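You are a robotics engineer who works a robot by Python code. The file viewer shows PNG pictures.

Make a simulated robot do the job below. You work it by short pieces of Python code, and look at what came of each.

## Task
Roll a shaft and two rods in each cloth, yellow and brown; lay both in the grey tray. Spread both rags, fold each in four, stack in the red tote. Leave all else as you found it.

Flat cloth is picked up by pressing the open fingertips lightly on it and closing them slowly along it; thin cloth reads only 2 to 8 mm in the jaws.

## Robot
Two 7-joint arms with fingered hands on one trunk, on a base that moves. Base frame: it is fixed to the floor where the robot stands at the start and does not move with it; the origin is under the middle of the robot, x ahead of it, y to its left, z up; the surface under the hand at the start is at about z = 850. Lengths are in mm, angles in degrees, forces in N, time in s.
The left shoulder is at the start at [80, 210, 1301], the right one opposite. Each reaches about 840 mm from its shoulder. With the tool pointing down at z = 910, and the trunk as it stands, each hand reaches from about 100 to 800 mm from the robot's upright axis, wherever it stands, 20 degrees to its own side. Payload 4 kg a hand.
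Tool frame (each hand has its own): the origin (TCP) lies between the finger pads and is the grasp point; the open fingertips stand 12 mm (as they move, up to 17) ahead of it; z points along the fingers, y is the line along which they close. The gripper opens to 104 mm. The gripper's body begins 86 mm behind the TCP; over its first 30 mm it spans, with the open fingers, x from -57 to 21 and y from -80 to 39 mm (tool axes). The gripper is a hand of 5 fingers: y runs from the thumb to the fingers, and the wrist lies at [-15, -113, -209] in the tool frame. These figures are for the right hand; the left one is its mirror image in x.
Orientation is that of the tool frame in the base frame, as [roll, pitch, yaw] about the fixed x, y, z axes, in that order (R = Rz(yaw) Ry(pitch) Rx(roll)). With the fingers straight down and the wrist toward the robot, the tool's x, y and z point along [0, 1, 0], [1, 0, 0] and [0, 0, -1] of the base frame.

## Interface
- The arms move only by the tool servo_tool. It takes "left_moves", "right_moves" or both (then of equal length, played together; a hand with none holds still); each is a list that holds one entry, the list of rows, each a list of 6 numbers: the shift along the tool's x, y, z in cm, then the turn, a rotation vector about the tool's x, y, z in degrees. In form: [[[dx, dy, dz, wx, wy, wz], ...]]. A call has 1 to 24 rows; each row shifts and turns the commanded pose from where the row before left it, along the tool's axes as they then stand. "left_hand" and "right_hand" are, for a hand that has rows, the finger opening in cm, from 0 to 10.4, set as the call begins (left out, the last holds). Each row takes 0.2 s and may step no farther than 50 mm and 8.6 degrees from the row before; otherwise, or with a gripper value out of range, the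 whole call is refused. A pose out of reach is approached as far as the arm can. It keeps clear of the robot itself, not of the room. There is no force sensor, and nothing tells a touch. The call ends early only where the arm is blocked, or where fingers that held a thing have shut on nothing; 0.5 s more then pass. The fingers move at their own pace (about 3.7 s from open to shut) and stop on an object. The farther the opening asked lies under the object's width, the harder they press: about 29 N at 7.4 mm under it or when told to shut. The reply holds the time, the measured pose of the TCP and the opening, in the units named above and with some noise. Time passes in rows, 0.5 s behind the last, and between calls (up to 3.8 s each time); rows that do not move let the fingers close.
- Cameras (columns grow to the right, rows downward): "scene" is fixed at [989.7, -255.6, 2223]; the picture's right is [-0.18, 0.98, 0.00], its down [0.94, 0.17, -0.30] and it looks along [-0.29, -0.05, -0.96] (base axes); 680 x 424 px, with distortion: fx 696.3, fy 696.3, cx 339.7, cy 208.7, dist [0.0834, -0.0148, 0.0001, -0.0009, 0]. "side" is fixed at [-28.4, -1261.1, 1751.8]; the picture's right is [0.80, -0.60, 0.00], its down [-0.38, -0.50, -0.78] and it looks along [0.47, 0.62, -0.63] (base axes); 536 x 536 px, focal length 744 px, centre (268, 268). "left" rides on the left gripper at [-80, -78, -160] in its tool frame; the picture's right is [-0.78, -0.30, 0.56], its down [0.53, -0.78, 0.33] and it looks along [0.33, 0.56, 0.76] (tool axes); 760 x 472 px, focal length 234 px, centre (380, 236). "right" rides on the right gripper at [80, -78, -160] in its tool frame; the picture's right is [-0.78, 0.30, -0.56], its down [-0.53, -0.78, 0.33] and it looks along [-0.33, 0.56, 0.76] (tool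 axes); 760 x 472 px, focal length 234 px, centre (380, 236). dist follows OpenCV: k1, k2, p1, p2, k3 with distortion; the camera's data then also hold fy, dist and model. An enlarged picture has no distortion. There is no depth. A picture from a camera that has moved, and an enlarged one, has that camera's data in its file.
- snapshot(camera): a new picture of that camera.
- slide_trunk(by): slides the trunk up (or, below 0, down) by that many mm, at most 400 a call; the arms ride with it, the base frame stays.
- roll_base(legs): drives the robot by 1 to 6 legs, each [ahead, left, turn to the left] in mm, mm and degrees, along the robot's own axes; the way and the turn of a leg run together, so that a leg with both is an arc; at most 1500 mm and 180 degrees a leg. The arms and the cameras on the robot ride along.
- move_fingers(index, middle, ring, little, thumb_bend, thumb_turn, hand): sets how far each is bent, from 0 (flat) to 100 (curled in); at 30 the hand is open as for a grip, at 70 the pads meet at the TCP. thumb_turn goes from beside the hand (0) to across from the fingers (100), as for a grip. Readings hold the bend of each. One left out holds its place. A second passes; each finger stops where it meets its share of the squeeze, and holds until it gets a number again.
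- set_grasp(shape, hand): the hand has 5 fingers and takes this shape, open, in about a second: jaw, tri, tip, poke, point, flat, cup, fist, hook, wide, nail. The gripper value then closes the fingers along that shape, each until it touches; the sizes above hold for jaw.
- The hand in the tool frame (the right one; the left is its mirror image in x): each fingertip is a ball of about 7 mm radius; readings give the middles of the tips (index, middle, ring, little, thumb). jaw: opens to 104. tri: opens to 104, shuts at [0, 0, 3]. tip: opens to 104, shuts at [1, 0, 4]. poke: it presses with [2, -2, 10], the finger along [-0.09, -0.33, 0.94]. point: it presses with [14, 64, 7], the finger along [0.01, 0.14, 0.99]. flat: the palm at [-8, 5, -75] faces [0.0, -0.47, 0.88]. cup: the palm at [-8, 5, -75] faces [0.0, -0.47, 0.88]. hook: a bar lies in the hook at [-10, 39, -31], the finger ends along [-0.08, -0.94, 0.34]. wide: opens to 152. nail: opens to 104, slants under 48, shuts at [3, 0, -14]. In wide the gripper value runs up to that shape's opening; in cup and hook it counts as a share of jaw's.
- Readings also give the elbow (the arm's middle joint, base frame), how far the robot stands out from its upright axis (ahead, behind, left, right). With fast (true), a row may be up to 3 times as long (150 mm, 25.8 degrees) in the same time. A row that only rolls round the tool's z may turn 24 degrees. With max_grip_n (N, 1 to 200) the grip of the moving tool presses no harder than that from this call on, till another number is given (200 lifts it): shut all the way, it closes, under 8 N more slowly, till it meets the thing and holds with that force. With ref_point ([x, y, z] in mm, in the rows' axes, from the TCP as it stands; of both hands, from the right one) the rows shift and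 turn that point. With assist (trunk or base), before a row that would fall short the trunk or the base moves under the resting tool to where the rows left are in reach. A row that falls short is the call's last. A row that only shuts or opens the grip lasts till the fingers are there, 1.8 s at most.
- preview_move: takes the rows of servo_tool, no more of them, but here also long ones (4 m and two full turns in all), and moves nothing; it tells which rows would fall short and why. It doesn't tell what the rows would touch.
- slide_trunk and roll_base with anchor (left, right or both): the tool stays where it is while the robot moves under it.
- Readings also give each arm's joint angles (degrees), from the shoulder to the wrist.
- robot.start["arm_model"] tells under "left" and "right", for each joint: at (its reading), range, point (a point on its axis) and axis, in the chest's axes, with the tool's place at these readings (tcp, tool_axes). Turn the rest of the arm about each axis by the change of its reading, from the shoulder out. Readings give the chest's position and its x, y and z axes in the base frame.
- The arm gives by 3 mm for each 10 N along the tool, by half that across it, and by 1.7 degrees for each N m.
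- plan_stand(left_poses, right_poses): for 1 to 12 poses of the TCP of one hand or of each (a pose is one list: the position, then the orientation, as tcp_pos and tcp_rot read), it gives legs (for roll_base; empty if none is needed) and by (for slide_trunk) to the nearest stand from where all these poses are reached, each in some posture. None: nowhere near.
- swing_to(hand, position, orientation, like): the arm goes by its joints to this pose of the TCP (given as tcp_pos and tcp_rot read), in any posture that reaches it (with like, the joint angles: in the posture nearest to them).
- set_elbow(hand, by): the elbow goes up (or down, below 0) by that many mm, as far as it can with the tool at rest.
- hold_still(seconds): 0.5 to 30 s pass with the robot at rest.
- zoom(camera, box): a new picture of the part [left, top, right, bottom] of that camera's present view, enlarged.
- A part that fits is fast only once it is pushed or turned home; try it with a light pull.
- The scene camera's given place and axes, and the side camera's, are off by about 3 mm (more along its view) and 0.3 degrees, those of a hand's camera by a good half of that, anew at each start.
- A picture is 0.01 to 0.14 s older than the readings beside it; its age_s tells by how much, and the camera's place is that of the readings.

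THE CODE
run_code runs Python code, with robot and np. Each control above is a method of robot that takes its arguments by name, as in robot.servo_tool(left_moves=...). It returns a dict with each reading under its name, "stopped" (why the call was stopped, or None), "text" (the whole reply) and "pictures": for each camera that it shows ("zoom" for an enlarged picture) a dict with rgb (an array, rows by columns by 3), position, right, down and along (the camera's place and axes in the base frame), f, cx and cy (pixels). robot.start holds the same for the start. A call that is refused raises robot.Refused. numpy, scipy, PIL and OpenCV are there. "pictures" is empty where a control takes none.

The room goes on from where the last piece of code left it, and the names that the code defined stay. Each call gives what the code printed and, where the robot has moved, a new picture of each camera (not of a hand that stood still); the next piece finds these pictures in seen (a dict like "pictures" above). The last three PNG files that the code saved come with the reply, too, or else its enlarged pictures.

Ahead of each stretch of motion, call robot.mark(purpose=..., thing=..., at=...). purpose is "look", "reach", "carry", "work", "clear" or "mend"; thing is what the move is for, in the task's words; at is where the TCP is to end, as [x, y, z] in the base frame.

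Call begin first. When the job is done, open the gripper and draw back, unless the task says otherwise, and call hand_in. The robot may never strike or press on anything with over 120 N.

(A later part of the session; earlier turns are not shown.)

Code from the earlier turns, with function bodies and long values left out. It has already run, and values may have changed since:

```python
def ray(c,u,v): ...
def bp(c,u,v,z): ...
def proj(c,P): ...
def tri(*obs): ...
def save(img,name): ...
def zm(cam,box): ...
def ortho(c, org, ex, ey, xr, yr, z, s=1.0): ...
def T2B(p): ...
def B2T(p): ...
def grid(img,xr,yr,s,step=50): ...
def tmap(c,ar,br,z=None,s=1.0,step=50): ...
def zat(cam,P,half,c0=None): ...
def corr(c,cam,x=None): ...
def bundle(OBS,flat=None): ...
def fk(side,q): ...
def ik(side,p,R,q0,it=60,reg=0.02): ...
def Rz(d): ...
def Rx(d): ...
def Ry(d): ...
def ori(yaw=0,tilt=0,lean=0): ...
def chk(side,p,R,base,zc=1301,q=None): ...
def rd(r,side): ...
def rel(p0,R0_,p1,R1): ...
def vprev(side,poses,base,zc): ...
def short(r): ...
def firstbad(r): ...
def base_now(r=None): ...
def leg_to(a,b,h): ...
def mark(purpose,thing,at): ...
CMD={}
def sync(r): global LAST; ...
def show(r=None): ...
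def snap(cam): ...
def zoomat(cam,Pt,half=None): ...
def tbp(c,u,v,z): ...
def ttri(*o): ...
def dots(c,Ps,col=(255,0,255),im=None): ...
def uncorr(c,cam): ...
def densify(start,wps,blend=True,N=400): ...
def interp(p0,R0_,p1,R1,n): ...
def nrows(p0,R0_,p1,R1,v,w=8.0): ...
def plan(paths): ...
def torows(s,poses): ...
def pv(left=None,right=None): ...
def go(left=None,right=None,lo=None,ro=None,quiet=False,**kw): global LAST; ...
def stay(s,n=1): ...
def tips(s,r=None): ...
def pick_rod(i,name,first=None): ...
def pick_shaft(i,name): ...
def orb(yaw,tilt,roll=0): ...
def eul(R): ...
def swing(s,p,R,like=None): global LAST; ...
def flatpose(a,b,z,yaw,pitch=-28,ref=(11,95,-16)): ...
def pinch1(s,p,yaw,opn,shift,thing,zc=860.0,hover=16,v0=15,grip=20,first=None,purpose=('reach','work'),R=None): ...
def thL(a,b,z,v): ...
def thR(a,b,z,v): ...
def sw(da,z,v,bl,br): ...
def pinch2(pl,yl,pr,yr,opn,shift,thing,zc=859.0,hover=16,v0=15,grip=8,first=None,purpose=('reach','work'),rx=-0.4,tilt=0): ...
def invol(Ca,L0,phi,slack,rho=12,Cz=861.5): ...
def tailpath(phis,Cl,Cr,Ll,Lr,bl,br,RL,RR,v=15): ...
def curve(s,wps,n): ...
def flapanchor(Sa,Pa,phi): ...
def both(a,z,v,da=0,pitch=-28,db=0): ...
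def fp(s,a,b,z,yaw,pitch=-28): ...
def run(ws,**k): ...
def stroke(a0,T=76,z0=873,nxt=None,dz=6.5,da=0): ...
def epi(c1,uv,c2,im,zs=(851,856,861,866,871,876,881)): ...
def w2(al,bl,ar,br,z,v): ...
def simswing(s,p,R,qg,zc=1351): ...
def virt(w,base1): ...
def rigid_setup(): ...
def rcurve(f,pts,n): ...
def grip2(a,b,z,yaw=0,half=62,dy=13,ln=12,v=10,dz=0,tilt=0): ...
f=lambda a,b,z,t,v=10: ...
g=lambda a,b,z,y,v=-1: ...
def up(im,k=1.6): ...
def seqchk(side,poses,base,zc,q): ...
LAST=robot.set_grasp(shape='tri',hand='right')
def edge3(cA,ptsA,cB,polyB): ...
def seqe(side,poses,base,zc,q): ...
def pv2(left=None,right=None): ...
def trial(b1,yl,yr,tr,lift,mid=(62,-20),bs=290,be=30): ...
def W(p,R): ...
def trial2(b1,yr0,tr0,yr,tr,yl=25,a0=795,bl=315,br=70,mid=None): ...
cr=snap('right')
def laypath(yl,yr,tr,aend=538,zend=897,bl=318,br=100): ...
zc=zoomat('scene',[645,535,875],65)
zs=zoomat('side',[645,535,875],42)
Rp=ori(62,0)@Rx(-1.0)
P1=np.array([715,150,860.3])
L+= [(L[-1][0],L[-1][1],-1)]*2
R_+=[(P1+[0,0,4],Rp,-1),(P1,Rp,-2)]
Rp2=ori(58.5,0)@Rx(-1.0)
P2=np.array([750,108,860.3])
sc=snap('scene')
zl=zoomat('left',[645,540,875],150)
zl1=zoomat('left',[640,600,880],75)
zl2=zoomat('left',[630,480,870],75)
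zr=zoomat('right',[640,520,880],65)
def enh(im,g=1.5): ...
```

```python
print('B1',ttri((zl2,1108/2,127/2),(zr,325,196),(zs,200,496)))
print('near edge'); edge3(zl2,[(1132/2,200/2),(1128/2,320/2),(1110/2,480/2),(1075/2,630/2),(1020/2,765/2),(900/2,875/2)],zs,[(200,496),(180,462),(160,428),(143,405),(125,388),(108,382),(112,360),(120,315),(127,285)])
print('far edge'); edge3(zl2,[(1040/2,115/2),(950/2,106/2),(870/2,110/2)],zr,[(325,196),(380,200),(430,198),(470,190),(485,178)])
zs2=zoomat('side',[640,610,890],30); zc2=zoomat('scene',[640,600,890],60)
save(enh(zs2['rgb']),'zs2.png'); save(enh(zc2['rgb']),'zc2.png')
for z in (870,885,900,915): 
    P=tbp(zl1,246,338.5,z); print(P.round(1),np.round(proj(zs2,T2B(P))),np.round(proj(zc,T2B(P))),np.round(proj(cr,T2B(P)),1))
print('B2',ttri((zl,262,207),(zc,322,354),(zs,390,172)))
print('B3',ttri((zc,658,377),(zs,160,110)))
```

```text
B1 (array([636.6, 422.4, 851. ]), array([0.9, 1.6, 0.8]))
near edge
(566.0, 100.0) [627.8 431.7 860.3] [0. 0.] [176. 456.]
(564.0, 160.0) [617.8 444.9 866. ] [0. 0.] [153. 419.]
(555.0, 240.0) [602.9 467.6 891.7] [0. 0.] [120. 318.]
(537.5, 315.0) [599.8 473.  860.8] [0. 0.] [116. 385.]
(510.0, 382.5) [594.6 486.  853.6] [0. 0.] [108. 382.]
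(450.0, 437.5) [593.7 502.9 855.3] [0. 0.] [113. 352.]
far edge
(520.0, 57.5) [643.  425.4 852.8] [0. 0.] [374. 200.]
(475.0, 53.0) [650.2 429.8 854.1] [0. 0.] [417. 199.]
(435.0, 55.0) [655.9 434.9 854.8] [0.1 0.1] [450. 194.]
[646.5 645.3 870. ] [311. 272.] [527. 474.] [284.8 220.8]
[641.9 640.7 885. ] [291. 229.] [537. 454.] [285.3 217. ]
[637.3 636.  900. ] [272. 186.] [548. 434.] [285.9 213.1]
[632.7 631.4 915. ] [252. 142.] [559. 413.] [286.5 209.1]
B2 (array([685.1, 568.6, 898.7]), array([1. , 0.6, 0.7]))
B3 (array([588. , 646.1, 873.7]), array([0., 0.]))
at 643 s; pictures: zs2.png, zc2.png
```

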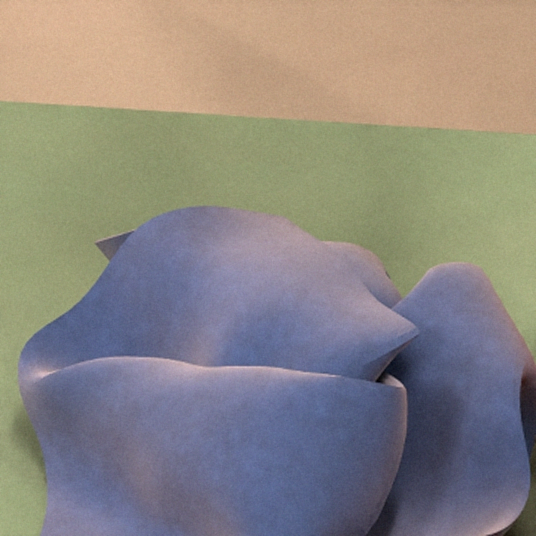

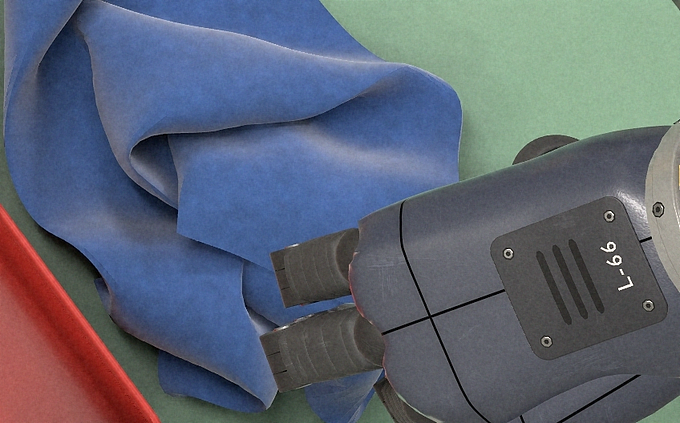

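```python
qL=LAST['left_joint angles']; qR=LAST['right_joint angles']; b0=base_now()
for zc_ in (1230,1190):
    print(zc_)
    seqe('left',[([650,610,1010],ori(-15,0)),([600,645,930],ori(-33,-35)),([605,645,900],ori(-38,-40)),([639,619,895],ori(-38,-40)),([660,600,1000],ori(-40,-40))],b0,zc_,qL)
    seqe('right',[([738,120,910],ori(58,0)),([640,445,920],ori(85,0)),([636,450,860],ori(88,0)),([670,400,1000],ori(70,-20))],b0,zc_,qR)
```

```text
1230
    left [ 650  610 1010] [-82, -63, 123, 83, 83, -90, -45] e0 elb [ 318.  510. 1083.] wr [ 544.  654. 1219.]
    left [600 645 930] [-80, -60, 115, 39, 122, -99, -102] e0 elb [ 310.  500. 1071.] wr [ 430.  774. 1036.]
    left [605 645 900] [-92, -62, 114, 15, 127, -108, -117] e0 elb [ 362.  519. 1083.] wr [440. 793. 987.]
    left [639 619 895] [-90, -58, 114, 28, 127, -101, -111] e0 elb [ 351.  505. 1063.] wr [474. 767. 982.]
    left [ 660  600 1000] [-85, -60, 119, 50, 126, -98, -92] e0 elb [ 329.  507. 1073.] wr [ 500.  754. 1087.]
    right [738 120 910] [28, 49, -83, 105, 40, -69, 17] e0 elb [ 628. -265. 1032.] wr [ 691.   16. 1119.]
    right [640 445 920] [-42, 70, -66, 42, 60, -53, -1] e0 elb [ 632.   30. 1119.] wr [ 645.  331. 1129.]
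    right [636 450 860] [-46, 66, -64, 32, 63, -46, -11] e0 elb [ 611.   39. 1099.] wr [ 647.  336. 1069.]
    right [ 670  400 1000] [-22, 61, -68, 78, 29, -52, 32] e0 elb [ 667.  -59. 1079.] wr [ 623.  227. 1158.]
1190
    left [ 650  610 1010] [-85, -65, 129, 82, 83, -95, -42] e4 elb [ 332.  518. 1051.] wr [ 544.  654. 1215.]
    left [600 645 930] [-78, -61, 118, 45, 122, -99, -96] e0 elb [ 301.  502. 1038.] wr [ 430.  774. 1036.]
    left [605 645 900] [-87, -63, 116, 27, 127, -107, -108] e0 elb [ 338.  516. 1045.] wr [440. 793. 987.]
    left [639 619 895] [-86, -59, 115, 37, 126, -100, -104] e0 elb [ 334.  504. 1027.] wr [474. 767. 982.]
    left [ 660  600 1000] [-84, -63, 122, 54, 127, -98, -86] e0 elb [ 327.  512. 1043.] wr [ 500.  754. 1087.]
    right [738 120 910] [25, 56, -80, 107, 46, -73, 20] e0 elb [ 651. -265. 1018.] wr [ 691.   16. 1119.]
    right [640 445 920] [-41, 74, -66, 44, 61, -57, 1] e0 elb [ 641.   32. 1099.] wr [ 645.  331. 1129.]
    right [636 450 860] [-44, 69, -65, 37, 63, -50, -7] e0 elb [ 624.   36. 1075.] wr [ 647.  336. 1069.]
    right [ 670  400 1000] [-22, 67, -68, 80, 34, -56, 33] e0 elb [ 680.  -54. 1068.] wr [ 623.  227. 1158.]
at 643 s; pictures: none, as the robot has not moved
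```

```python
mark('reach','blue rag',[605,648,915])
r=robot.slide_trunk(by=-140,anchor='both'); sync(r); show()
RBp=orb(88,0)@Rx(-1.0)
L=curve('left',[([615,655,975],ori(-26,-22),0),([600,652,912],ori(-34,-38),0)],16)
R_=curve('right',[([690,290,945],ori(75,0),0),([637,448,918],RBp,0)],16)
ok=pv(L,R_)
```

```text
t 646.2 stopped None base [332.2  41.1   4.9] chest z 1213.3
  left [ 649.8  609.7 1011.4] err [0. 0. 0.] [0. 0. 0.] open 36.0 q [-80.4, -66.4, 120.8, 84.8, 87.3, -88.8, -42.2] elb [ 309.9  519.  1084. ]
  right [738.3 121.2 910.9] err [0. 0. 0.] [0. 0. 0.] open 59.1 q [29.1, 50.9, -83.3, 108.0, 41.9, -69.9, 18.4] elb [ 636.2 -268.4 1023. ]
preview: every row is in reach
at 646 s; pictures: scene, side
```

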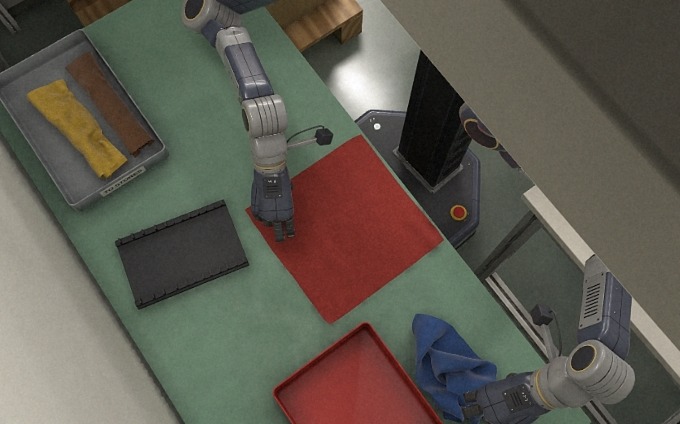

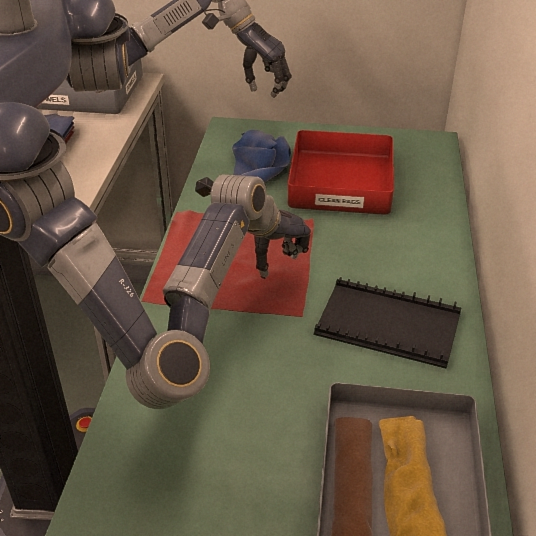

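```python
cl=snap('left'); cr2=snap('right'); sd=snap('side')
save(up(cr2['rgb'],2),'cr.png'); save(up(cl['rgb'],2),'cl.png')
for k in ('right','left'):
    print(k,B2T(seen[k]['position']) if k in seen else None)
print([tbp(cr,u,v,0).round() for u,v in [(5,297),(60,275),(150,215)]])
save(up(cr['rgb'],2),'cr_old.png')
```

```text
right [ 628.8   94.4 1070.3]
left [ 554.8  551.8 1171.5]
[array([  7., 622.,   0.]), array([ 14., 775.,   0.]), array([-115., 1345.,    0.])]
at 646 s; pictures: cr.png, cl.png, cr_old.png
```

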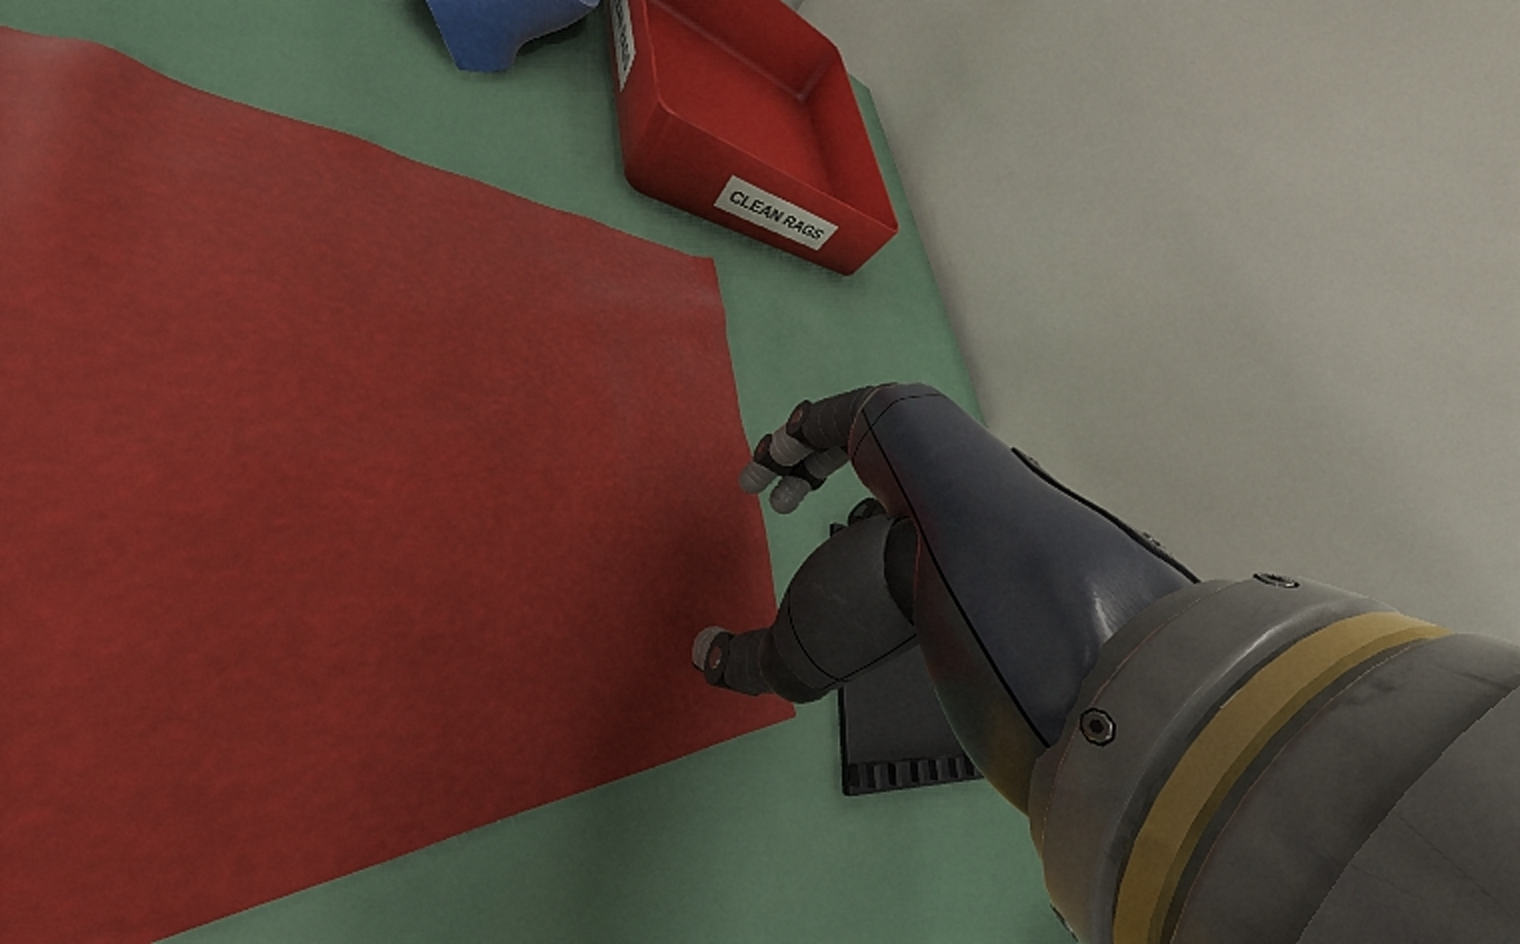

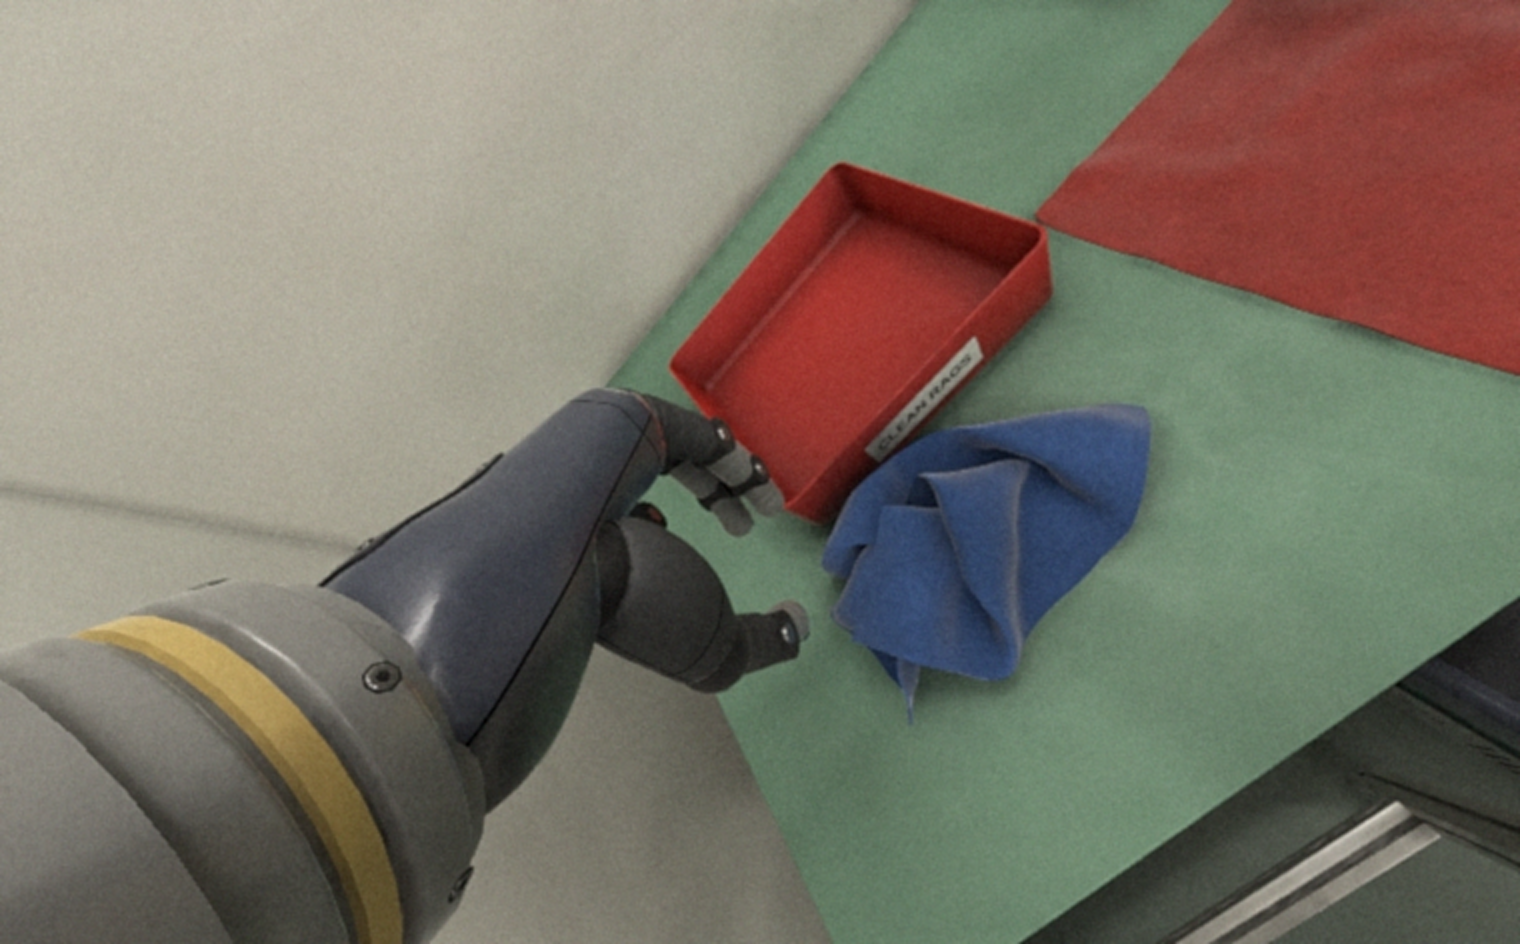

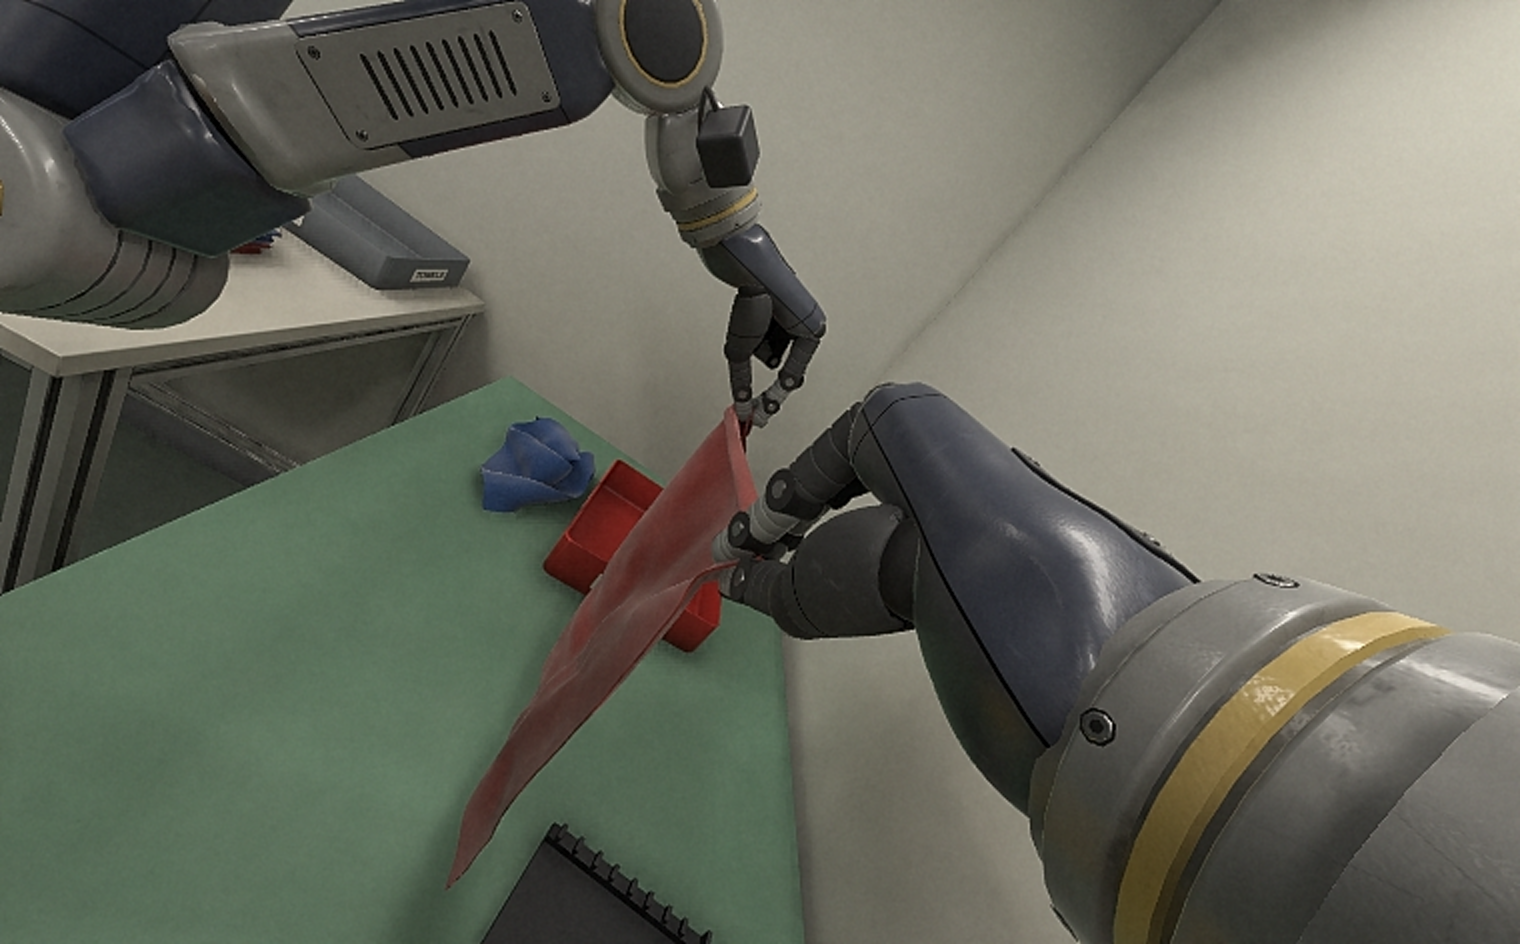

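```python
def hray(c,u,v):
    o=B2T(c['position']); p=tbp(c,u,v,o[2]-100); d=(p-o)[:2]; return o[:2],d/np.linalg.norm(d)
def hdir(c,u,v):
    d=np.array(c['along'])+np.array(c['right'])*(u-c['cx'])/c['f']+np.array(c['down'])*(v-c['cy'])/c['f']
    o=B2T(c['position']); p=B2T(np.array(c['position'])+100*d); d=(p-o)[:2]; return o[:2],d/np.linalg.norm(d)
o1,d1=hdir(cr,1000/2,243/2); o2,d2=hdir(cl,170/2,517/2)
s=np.linalg.solve(np.c_[d1,-d2],o2-o1); print('room corner',o1+s[0]*d1)
print('white table far end',tbp(cr,484/2,300/2,820))
sd=snap('side')
for n,(a,b,c) in dict(nr=((1043,225),(658,100),(289,181)),fr=((841,163),(898,230),(396,185)),fl=((670,365),(838,46),(393,137)),nl=((789,510),None,(298,132))).items():
    o=[(cl,a[0]/2,a[1]/2),(sd,*c)]+([(cr2,b[0]/2,b[1]/2)] if b else [])
    print(n,ttri(*o))
```

```text
room corner [1113.2 1077.2]
white table far end [ 271.1 1077.8  820. ]
nr (array([731.4, 384.9, 914.4]), array([4. , 2.1, 5.6]))
fr (array([946.4, 388.4, 912.6]), array([ 6.9, 10.9,  4.7]))
fl (array([945.4, 620.2, 907.8]), array([1.2, 2.4, 2.9]))
nl (array([728.2, 615.4, 906.1]), array([0.4, 0.4]))
at 646 s; pictures: none, as the robot has not moved
```

```python
L=curve('left',[([615,655,980],ori(-26,-22),0),([600,654,918],ori(-34,-38),0)],16)
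R_=curve('right',[([690,290,945],ori(75,0),0),([637,448,918],RBp,0)],16)
assert pv(L,R_)
mark('reach','blue rag',L[-1][0])
go(left=L,right=R_,lo=34,ro=36)
print(tips('left')[[0,1,4]],tips('right')[[0,1,4]])
zl3=zoomat('left',[640,625,885],70); zr3=zoomat('right',[632,450,865],70)
save(up(enh(zl3['rgb']),2),'zl3.png'); save(enh(zr3['rgb']),'zr3.png')
```

```text
preview: every row is in reach
t 649.9 stopped None base [332.2  41.1   4.9] chest z 1210.6
  left [600.3 654.7 917.2] err [ 0.3  0.7 -0.8] [-0.1 -0.1 -0.3] open 35.1 q [-83.4, -59.0, 124.0, 34.4, 118.0, -104.5, -103.7] elb [ 328.1  504.6 1047. ]
  right [635.7 447.5 916.1] err [-1.3 -0.5 -1.9] [-0.4 -0.3 -0.1] open 35.7 q [-39.6, 70.7, -67.2, 46.6, 61.0, -54.4, -1.3] elb [ 645.3   27.8 1104. ]
[[613.1 635.7 929.1]
 [622.8 649.9 929.2]
 [586.1 664.7 898.4]] [[627.8 473.1 912.6]
 [645.4 472.2 912.6]
 [634.3 420.6 912.6]]
at 650 s; pictures: scene, right, left, side, zl3.png, zr3.png
```

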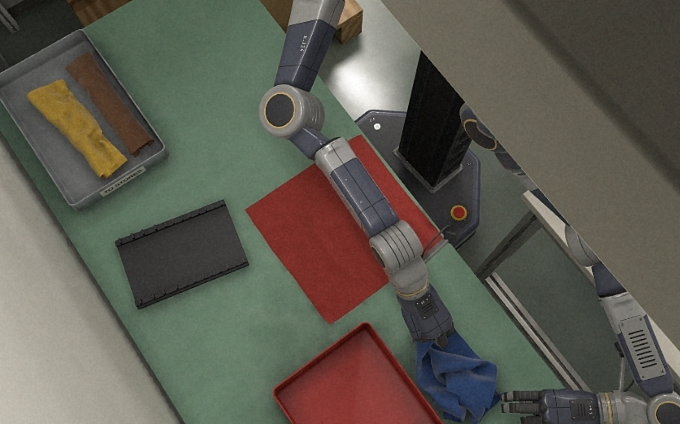

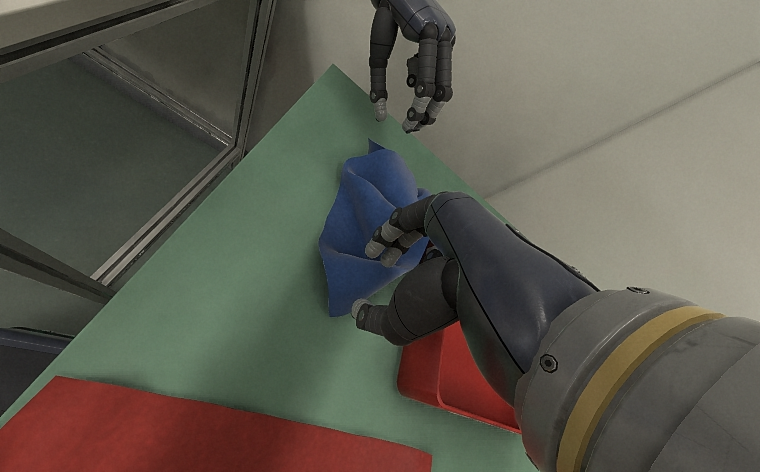

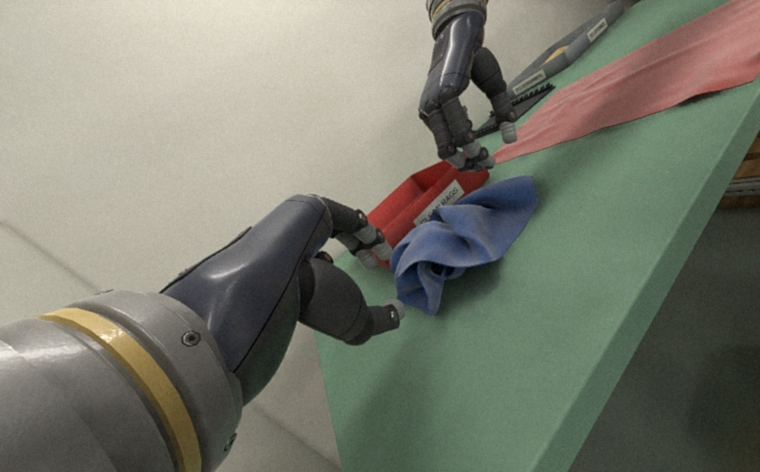

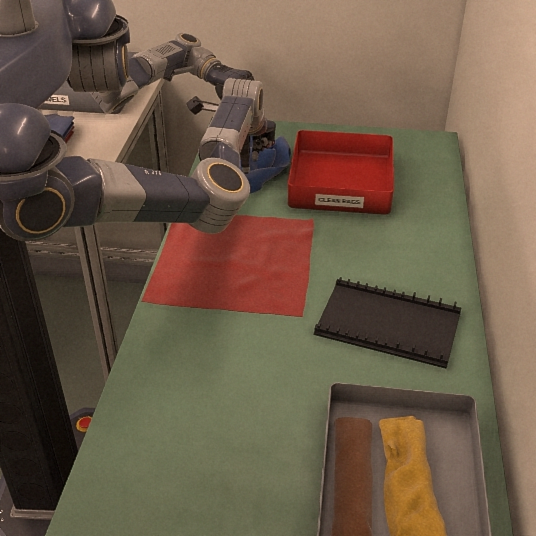

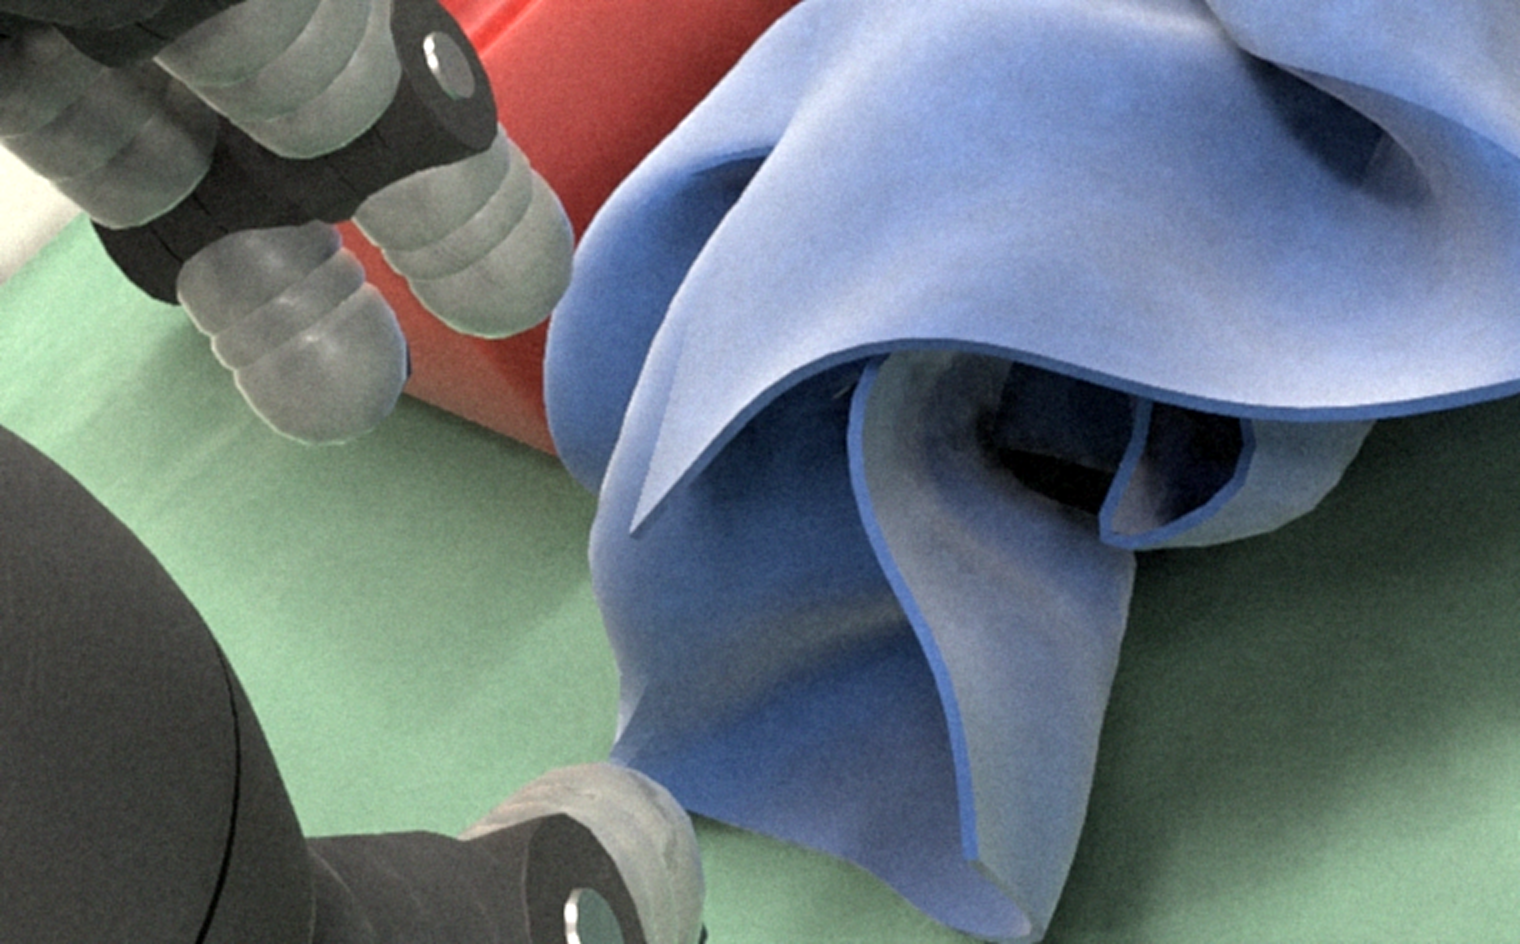

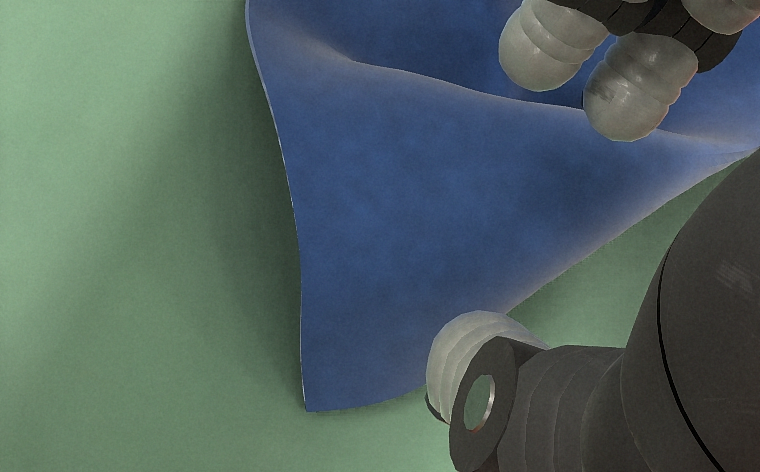

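```python
H=lambda L_:[(u/2-0.25,v/2-0.25) for u,v in L_]
print('C2',ttri((zl3,316,266),(zl1,246,338.5)))
print('near edge'); edge3(zl3,H([(690,472),(750,408),(820,364),(900,341),(1000,348),(1120,382),(1250,408)]),zl1,H([(492,677),(570,703),(720,755),(836,797),(1000,833),(1180,874),(1260,868)]))
print('far edge'); edge3(zl3,H([(652,460),(668,390),(688,320)]),zl1,H([(492,677),(510,590),(535,450),(570,310),(610,190),(640,0)]))
print('B3 edge'); edge3(zl3,H([(872,370),(855,440),(868,520),(905,590),(940,670),(960,760)]),zl1,H([(735,765),(728,800),(730,850),(742,900),(762,944)]))
print('lower edge'); edge3(zl3,H([(700,812),(830,855),(920,912)]),zl1,H([(400,580),(495,642),(565,705),(620,770),(680,850),(750,920)]))
print('bulge'); edge3(zl3,H([(590,550),(605,630),(620,720),(612,760)]),zl1,H([(470,380),(425,470),(392,510),(385,545),(400,580),(450,612),(495,642)]))
print('B1',ttri((zr3,307,411),(zr,325,196),(zs,200,496)))
print('B1 near edge'); edge3(zr3,[(302,360),(301,290),(296,220),(283,150),(262,80),(247,20)],zl2,H([(1108,127),(1125,165),(1133,220),(1128,320),(1110,480),(1075,630),(1020,765),(900,875)]))
print('ridge'); edge3(zr3,[(355,62),(440,78),(520,98),(580,108)],zs,[(125,385),(170,367),(215,350),(260,336),(310,327),(370,322),(440,318)])
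```

```text
C2 (array([640. , 638.7, 890.5]), array([0.3, 0.3]))
near edge
(344.75, 235.75) [631.2 632.2 894.6] [0.1 0.1] [284. 351.]
(374.75, 203.75) [623.1 626.1 898.7] [0.1 0.1] [319. 363.]
(409.75, 181.75) [615.9 620.8 900.3] [0.1 0.1] [355. 375.]
(449.75, 170.25) [609.1 616.2 899.9] [0.1 0.1] [392. 389.]
(499.75, 173.75) [602.9 611.8 896. ] [0.1 0.1] [433. 402.]
(559.75, 190.75) [597.3 607.3 888.9] [0.1 0.1] [478. 411.]
(624.75, 203.75) [591.4 602.4 882.2] [0.1 0.1] [522. 421.]
far edge
(325.75, 229.75) [645.3 631.3 891.7] [0. 0.] [254. 299.]
(333.75, 194.75) [649.7 624.4 893.7] [0.1 0.1] [260. 265.]
(343.75, 159.75) [654.4 617.1 895.4] [0. 0.] [267. 228.]
B3 edge
(435.75, 184.75) [613.3 619.2 898.2] [1. 1.] [367. 382.]
(427.25, 219.75) [612.7 623.6 894.6] [0. 0.] [364. 397.]
(433.75, 259.75) [601.6 630.2 894.7] [0. 0.] [376. 462.]
(452.25, 294.75) [615.6 627.9 879.5] [0. 0.] [364. 399.]
(469.75, 334.75) [618.4 629.4 869.8] [0. 0.] [365. 394.]
(479.75, 379.75) [617.9 633.4 862.4] [0. 0.] [364. 407.]
lower edge
(349.75, 405.75) [658.8 648.7 853.6] [0.1 0.1] [234. 312.]
(414.75, 427.25) [638.9 644.6 851.9] [0. 0.] [293. 365.]
(459.75, 455.75) [623.1 644.3 851.3] [0. 0.] [334. 417.]
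bulge
(294.75, 274.75) [652.4 640.4 886.4] [0. 0.] [219. 302.]
(302.25, 314.75) [657.2 643.9 876.8] [0. 0.] [214. 299.]
(309.75, 359.75) [676.1 646.5 858.4] [0. 0.] [196. 255.]
(305.75, 379.75) [670.1 650.7 859. ] [0. 0.] [196. 282.]
B1 (array([636.1, 420.8, 851.8]), array([0.5, 1.2, 1.4]))
B1 near edge
(302, 360) [631.1 427.6 853.1] [0.1 0.1] [564.  92.]
(301, 290) [623.8 436.6 859.8] [0.1 0.1] [565. 127.]
(296, 220) [616.9 446.2 863.4] [0. 0.] [562. 171.]
(283, 150) [609.6 456.5 863.5] [0.1 0.1] [556. 226.]
(262, 80) [602.1 469.  857.6] [0.1 0.1] [541. 299.]
(247, 20) [596.3 482.4 848.9] [0. 0.] [514. 371.]
ridge
(355, 62) [615.1 478.1 864.7] [0.2 0.2] [161. 370.]
(440, 78) [629.5 480.6 870.9] [0.1 0.1] [202. 355.]
(520, 98) [644.4 482.8 876.5] [0.1 0.1] [246. 340.]
(580, 108) [656.1 486.2 878.8] [0.1 0.1] [279. 332.]
at 650 s; pictures: none, as the robot has not moved
```

```python
C2=np.array([640,638.7,890.5]); uu=np.array([-.8,-.6,0]); nn=np.array([.6,-.8,0])
RC=ori(-45,-41); yC=RC[:,1]; zC=RC[:,2]; hC=np.array([np.cos(np.radians(-45)),np.sin(np.radians(-45)),0])
Th=C2+17.5*uu+8.5*nn; Th[2]=886.3
Po=Th+23.3*yC-3.1*zC; print(Th,Po)
RBp=orb(97,0)@Rx(-1.0); PB=np.array([635.3,451.5,859.3])
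L=curve('left',[(Po-42*nn+[0,0,2],RC,0),(Po-22*nn+[0,0,-1],RC,0),(Po,RC,0)],10)
R_=curve('right',[(PB+[0,0,45],RBp,0),(PB+[0,0,26],RBp,0)],10)
assert pv(L,R_)
mark('reach','blue rag',Po)
go(left=L,right=R_,lo=31,ro=28)
print(tips('left')[[0,1,4]],tips('right')[[0,1,4]])
zl4=zoomat('left',[632,625,890],60); zr4=zoomat('right',[632,450,865],70)
xb=RBp[:,0]; yb=RBp[:,1]; P0=np.r_[PB[:2],0]
save(enh(zl4['rgb']),'zl4.png'); save(enh(dots(zr4,[P0+21*yb+8*xb+[0,0,867],P0+21*yb-8*xb+[0,0,872],P0-21*yb+[0,0,857]])),'zr4.png')
```

```text
[631.1 621.4 886.3] [642.1 610.4 903.9]
preview: every row is in reach
t 653.0 stopped None base [332.2  41.1   4.9] chest z 1210.6
  left [642.  611.3 902.6] err [-0.1  0.9 -1.3] [-0.1  0.2 -0.3] open 29.4 q [-92.6, -58.3, 123.2, 29.6, 119.1, -108.7, -108.5] elb [ 367.8  511.1 1044. ]
  right [633.2 450.  883.6] err [-2.1 -1.5 -1.7] [-0.3 -0.1 -0.1] open 27.6 q [-42.2, 68.2, -63.8, 38.8, 68.1, -51.9, -19.6] elb [ 632.7   33.6 1091. ]
[[650.5 591.6 913.6]
 [662.5 604.  913.6]
 [631.1 622.5 884.4]] [[621.7 470.4 879.8]
 [639.2 472.  879.9]
 [636.1 427.6 879.6]]
at 653 s; pictures: scene, right, left, side, zl4.png, zr4.png
```

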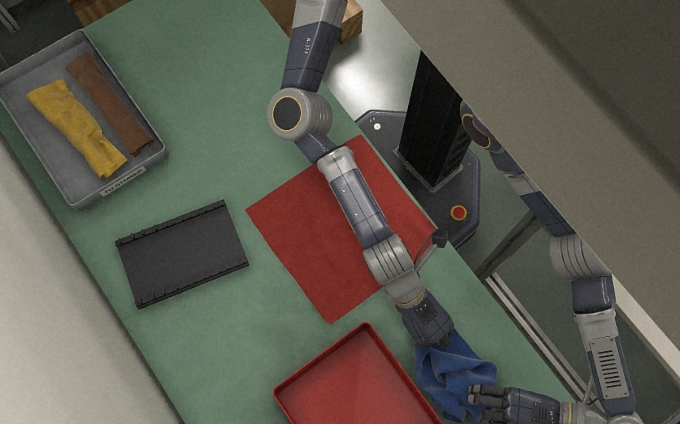

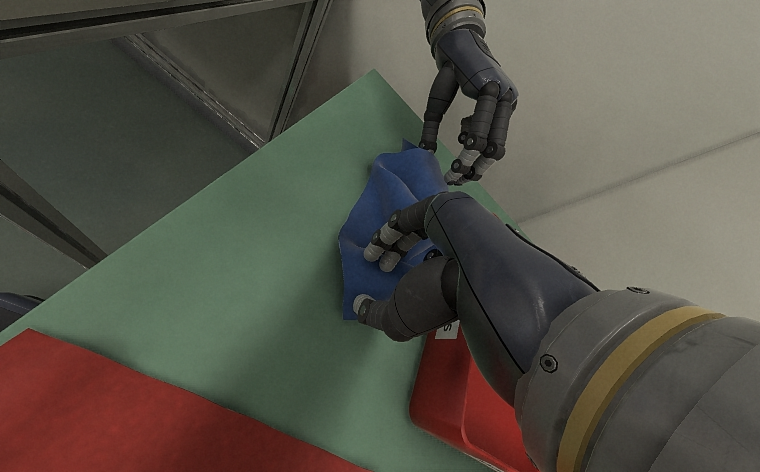

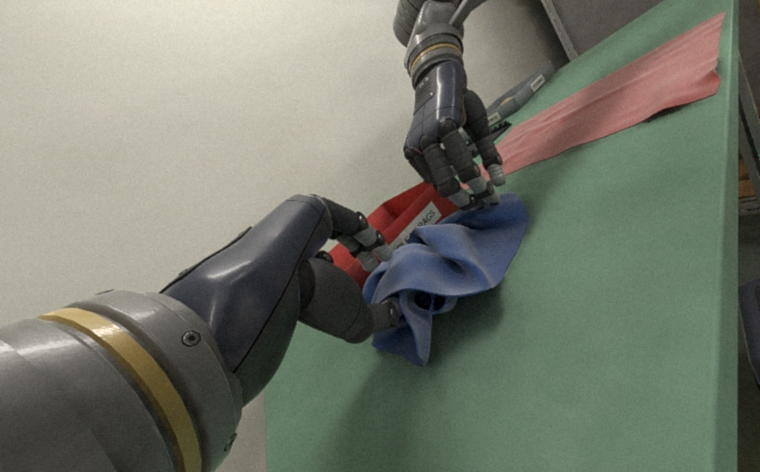

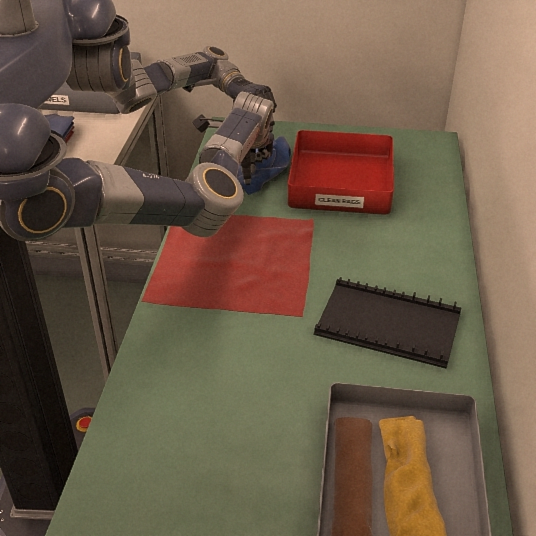

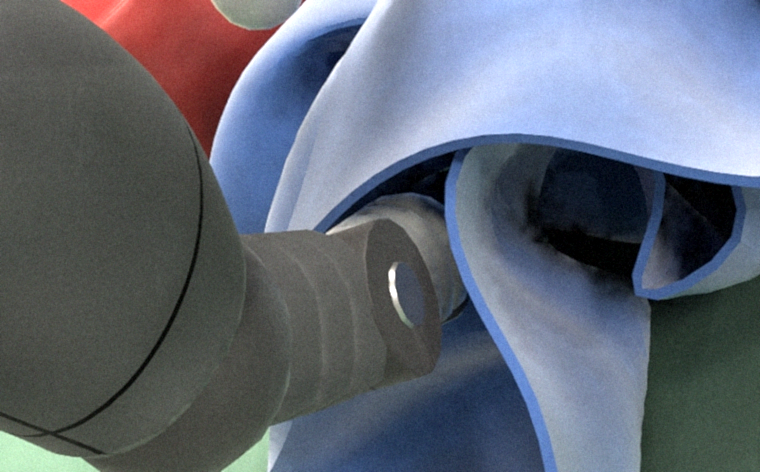

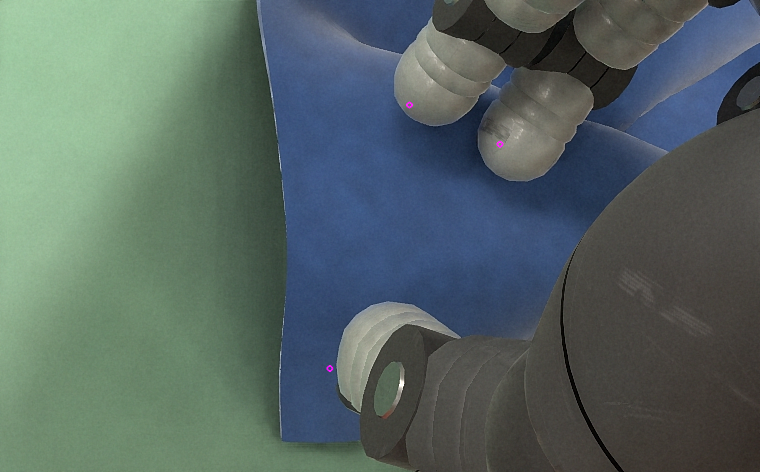

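```python
T0=Th.copy(); L=[]
for dz,hg,dn in [(6,22,0.5),(11,19,1),(13.5,16,1.5),(14.5,13,1.5),(15,10,1.5),(15,8,1.5),(15,8,1.5)]:
    L.append((T0+dn*nn+[0,0,dz]+hg*yC-3.1*zC,RC,-1))
PB=np.array([637.3,453,861.0])
R_=[(PB+[0,0,z],RBp,-1) for z in (22,18,14,10,6,2.5,0)]
assert pv(L,R_)
mark('work','blue rag',L[-1][0])
go(left=L,right=R_,lo=0,max_grip_n=9)
print(tips('left')[[0,1,4]],tips('right')[[0,1,4]])
zl4=zoomat('left',CMD['left'][0],70); zr4=zoomat('right',[632,450,865],70)
save(enh(zl4['rgb'],1.3),'zl4.png'); save(enh(zr4['rgb']),'zr4.png')
```

```text
preview: every row is in reach
t 654.9 stopped None base [332.2  41.1   4.9] chest z 1210.7
  left [634.3 617.7 908.4] err [-0.5  0.3 -0.5] [-0.1  0.2 -0.3] open 0.0 q [-92.6, -59.6, 123.3, 27.7, 119.3, -110.1, -109.1] elb [ 367.8  513.9 1050. ]
  right [635.8 451.6 862. ] err [-1.5 -1.4  1. ] [-0.2 -0.1 -0.1] open 27.9 q [-43.9, 66.9, -62.7, 34.7, 68.8, -49.4, -23.0] elb [ 625.    37.2 1084. ]
[[630.7 608.5 905.7]
 [644.5 620.  907.3]
 [631.2 620.1 899.5]] [[624.3 472.  858.3]
 [641.8 473.6 858.3]
 [638.8 429.2 858. ]]
at 655 s; pictures: scene, right, left, side, zl4.png, zr4.png
```

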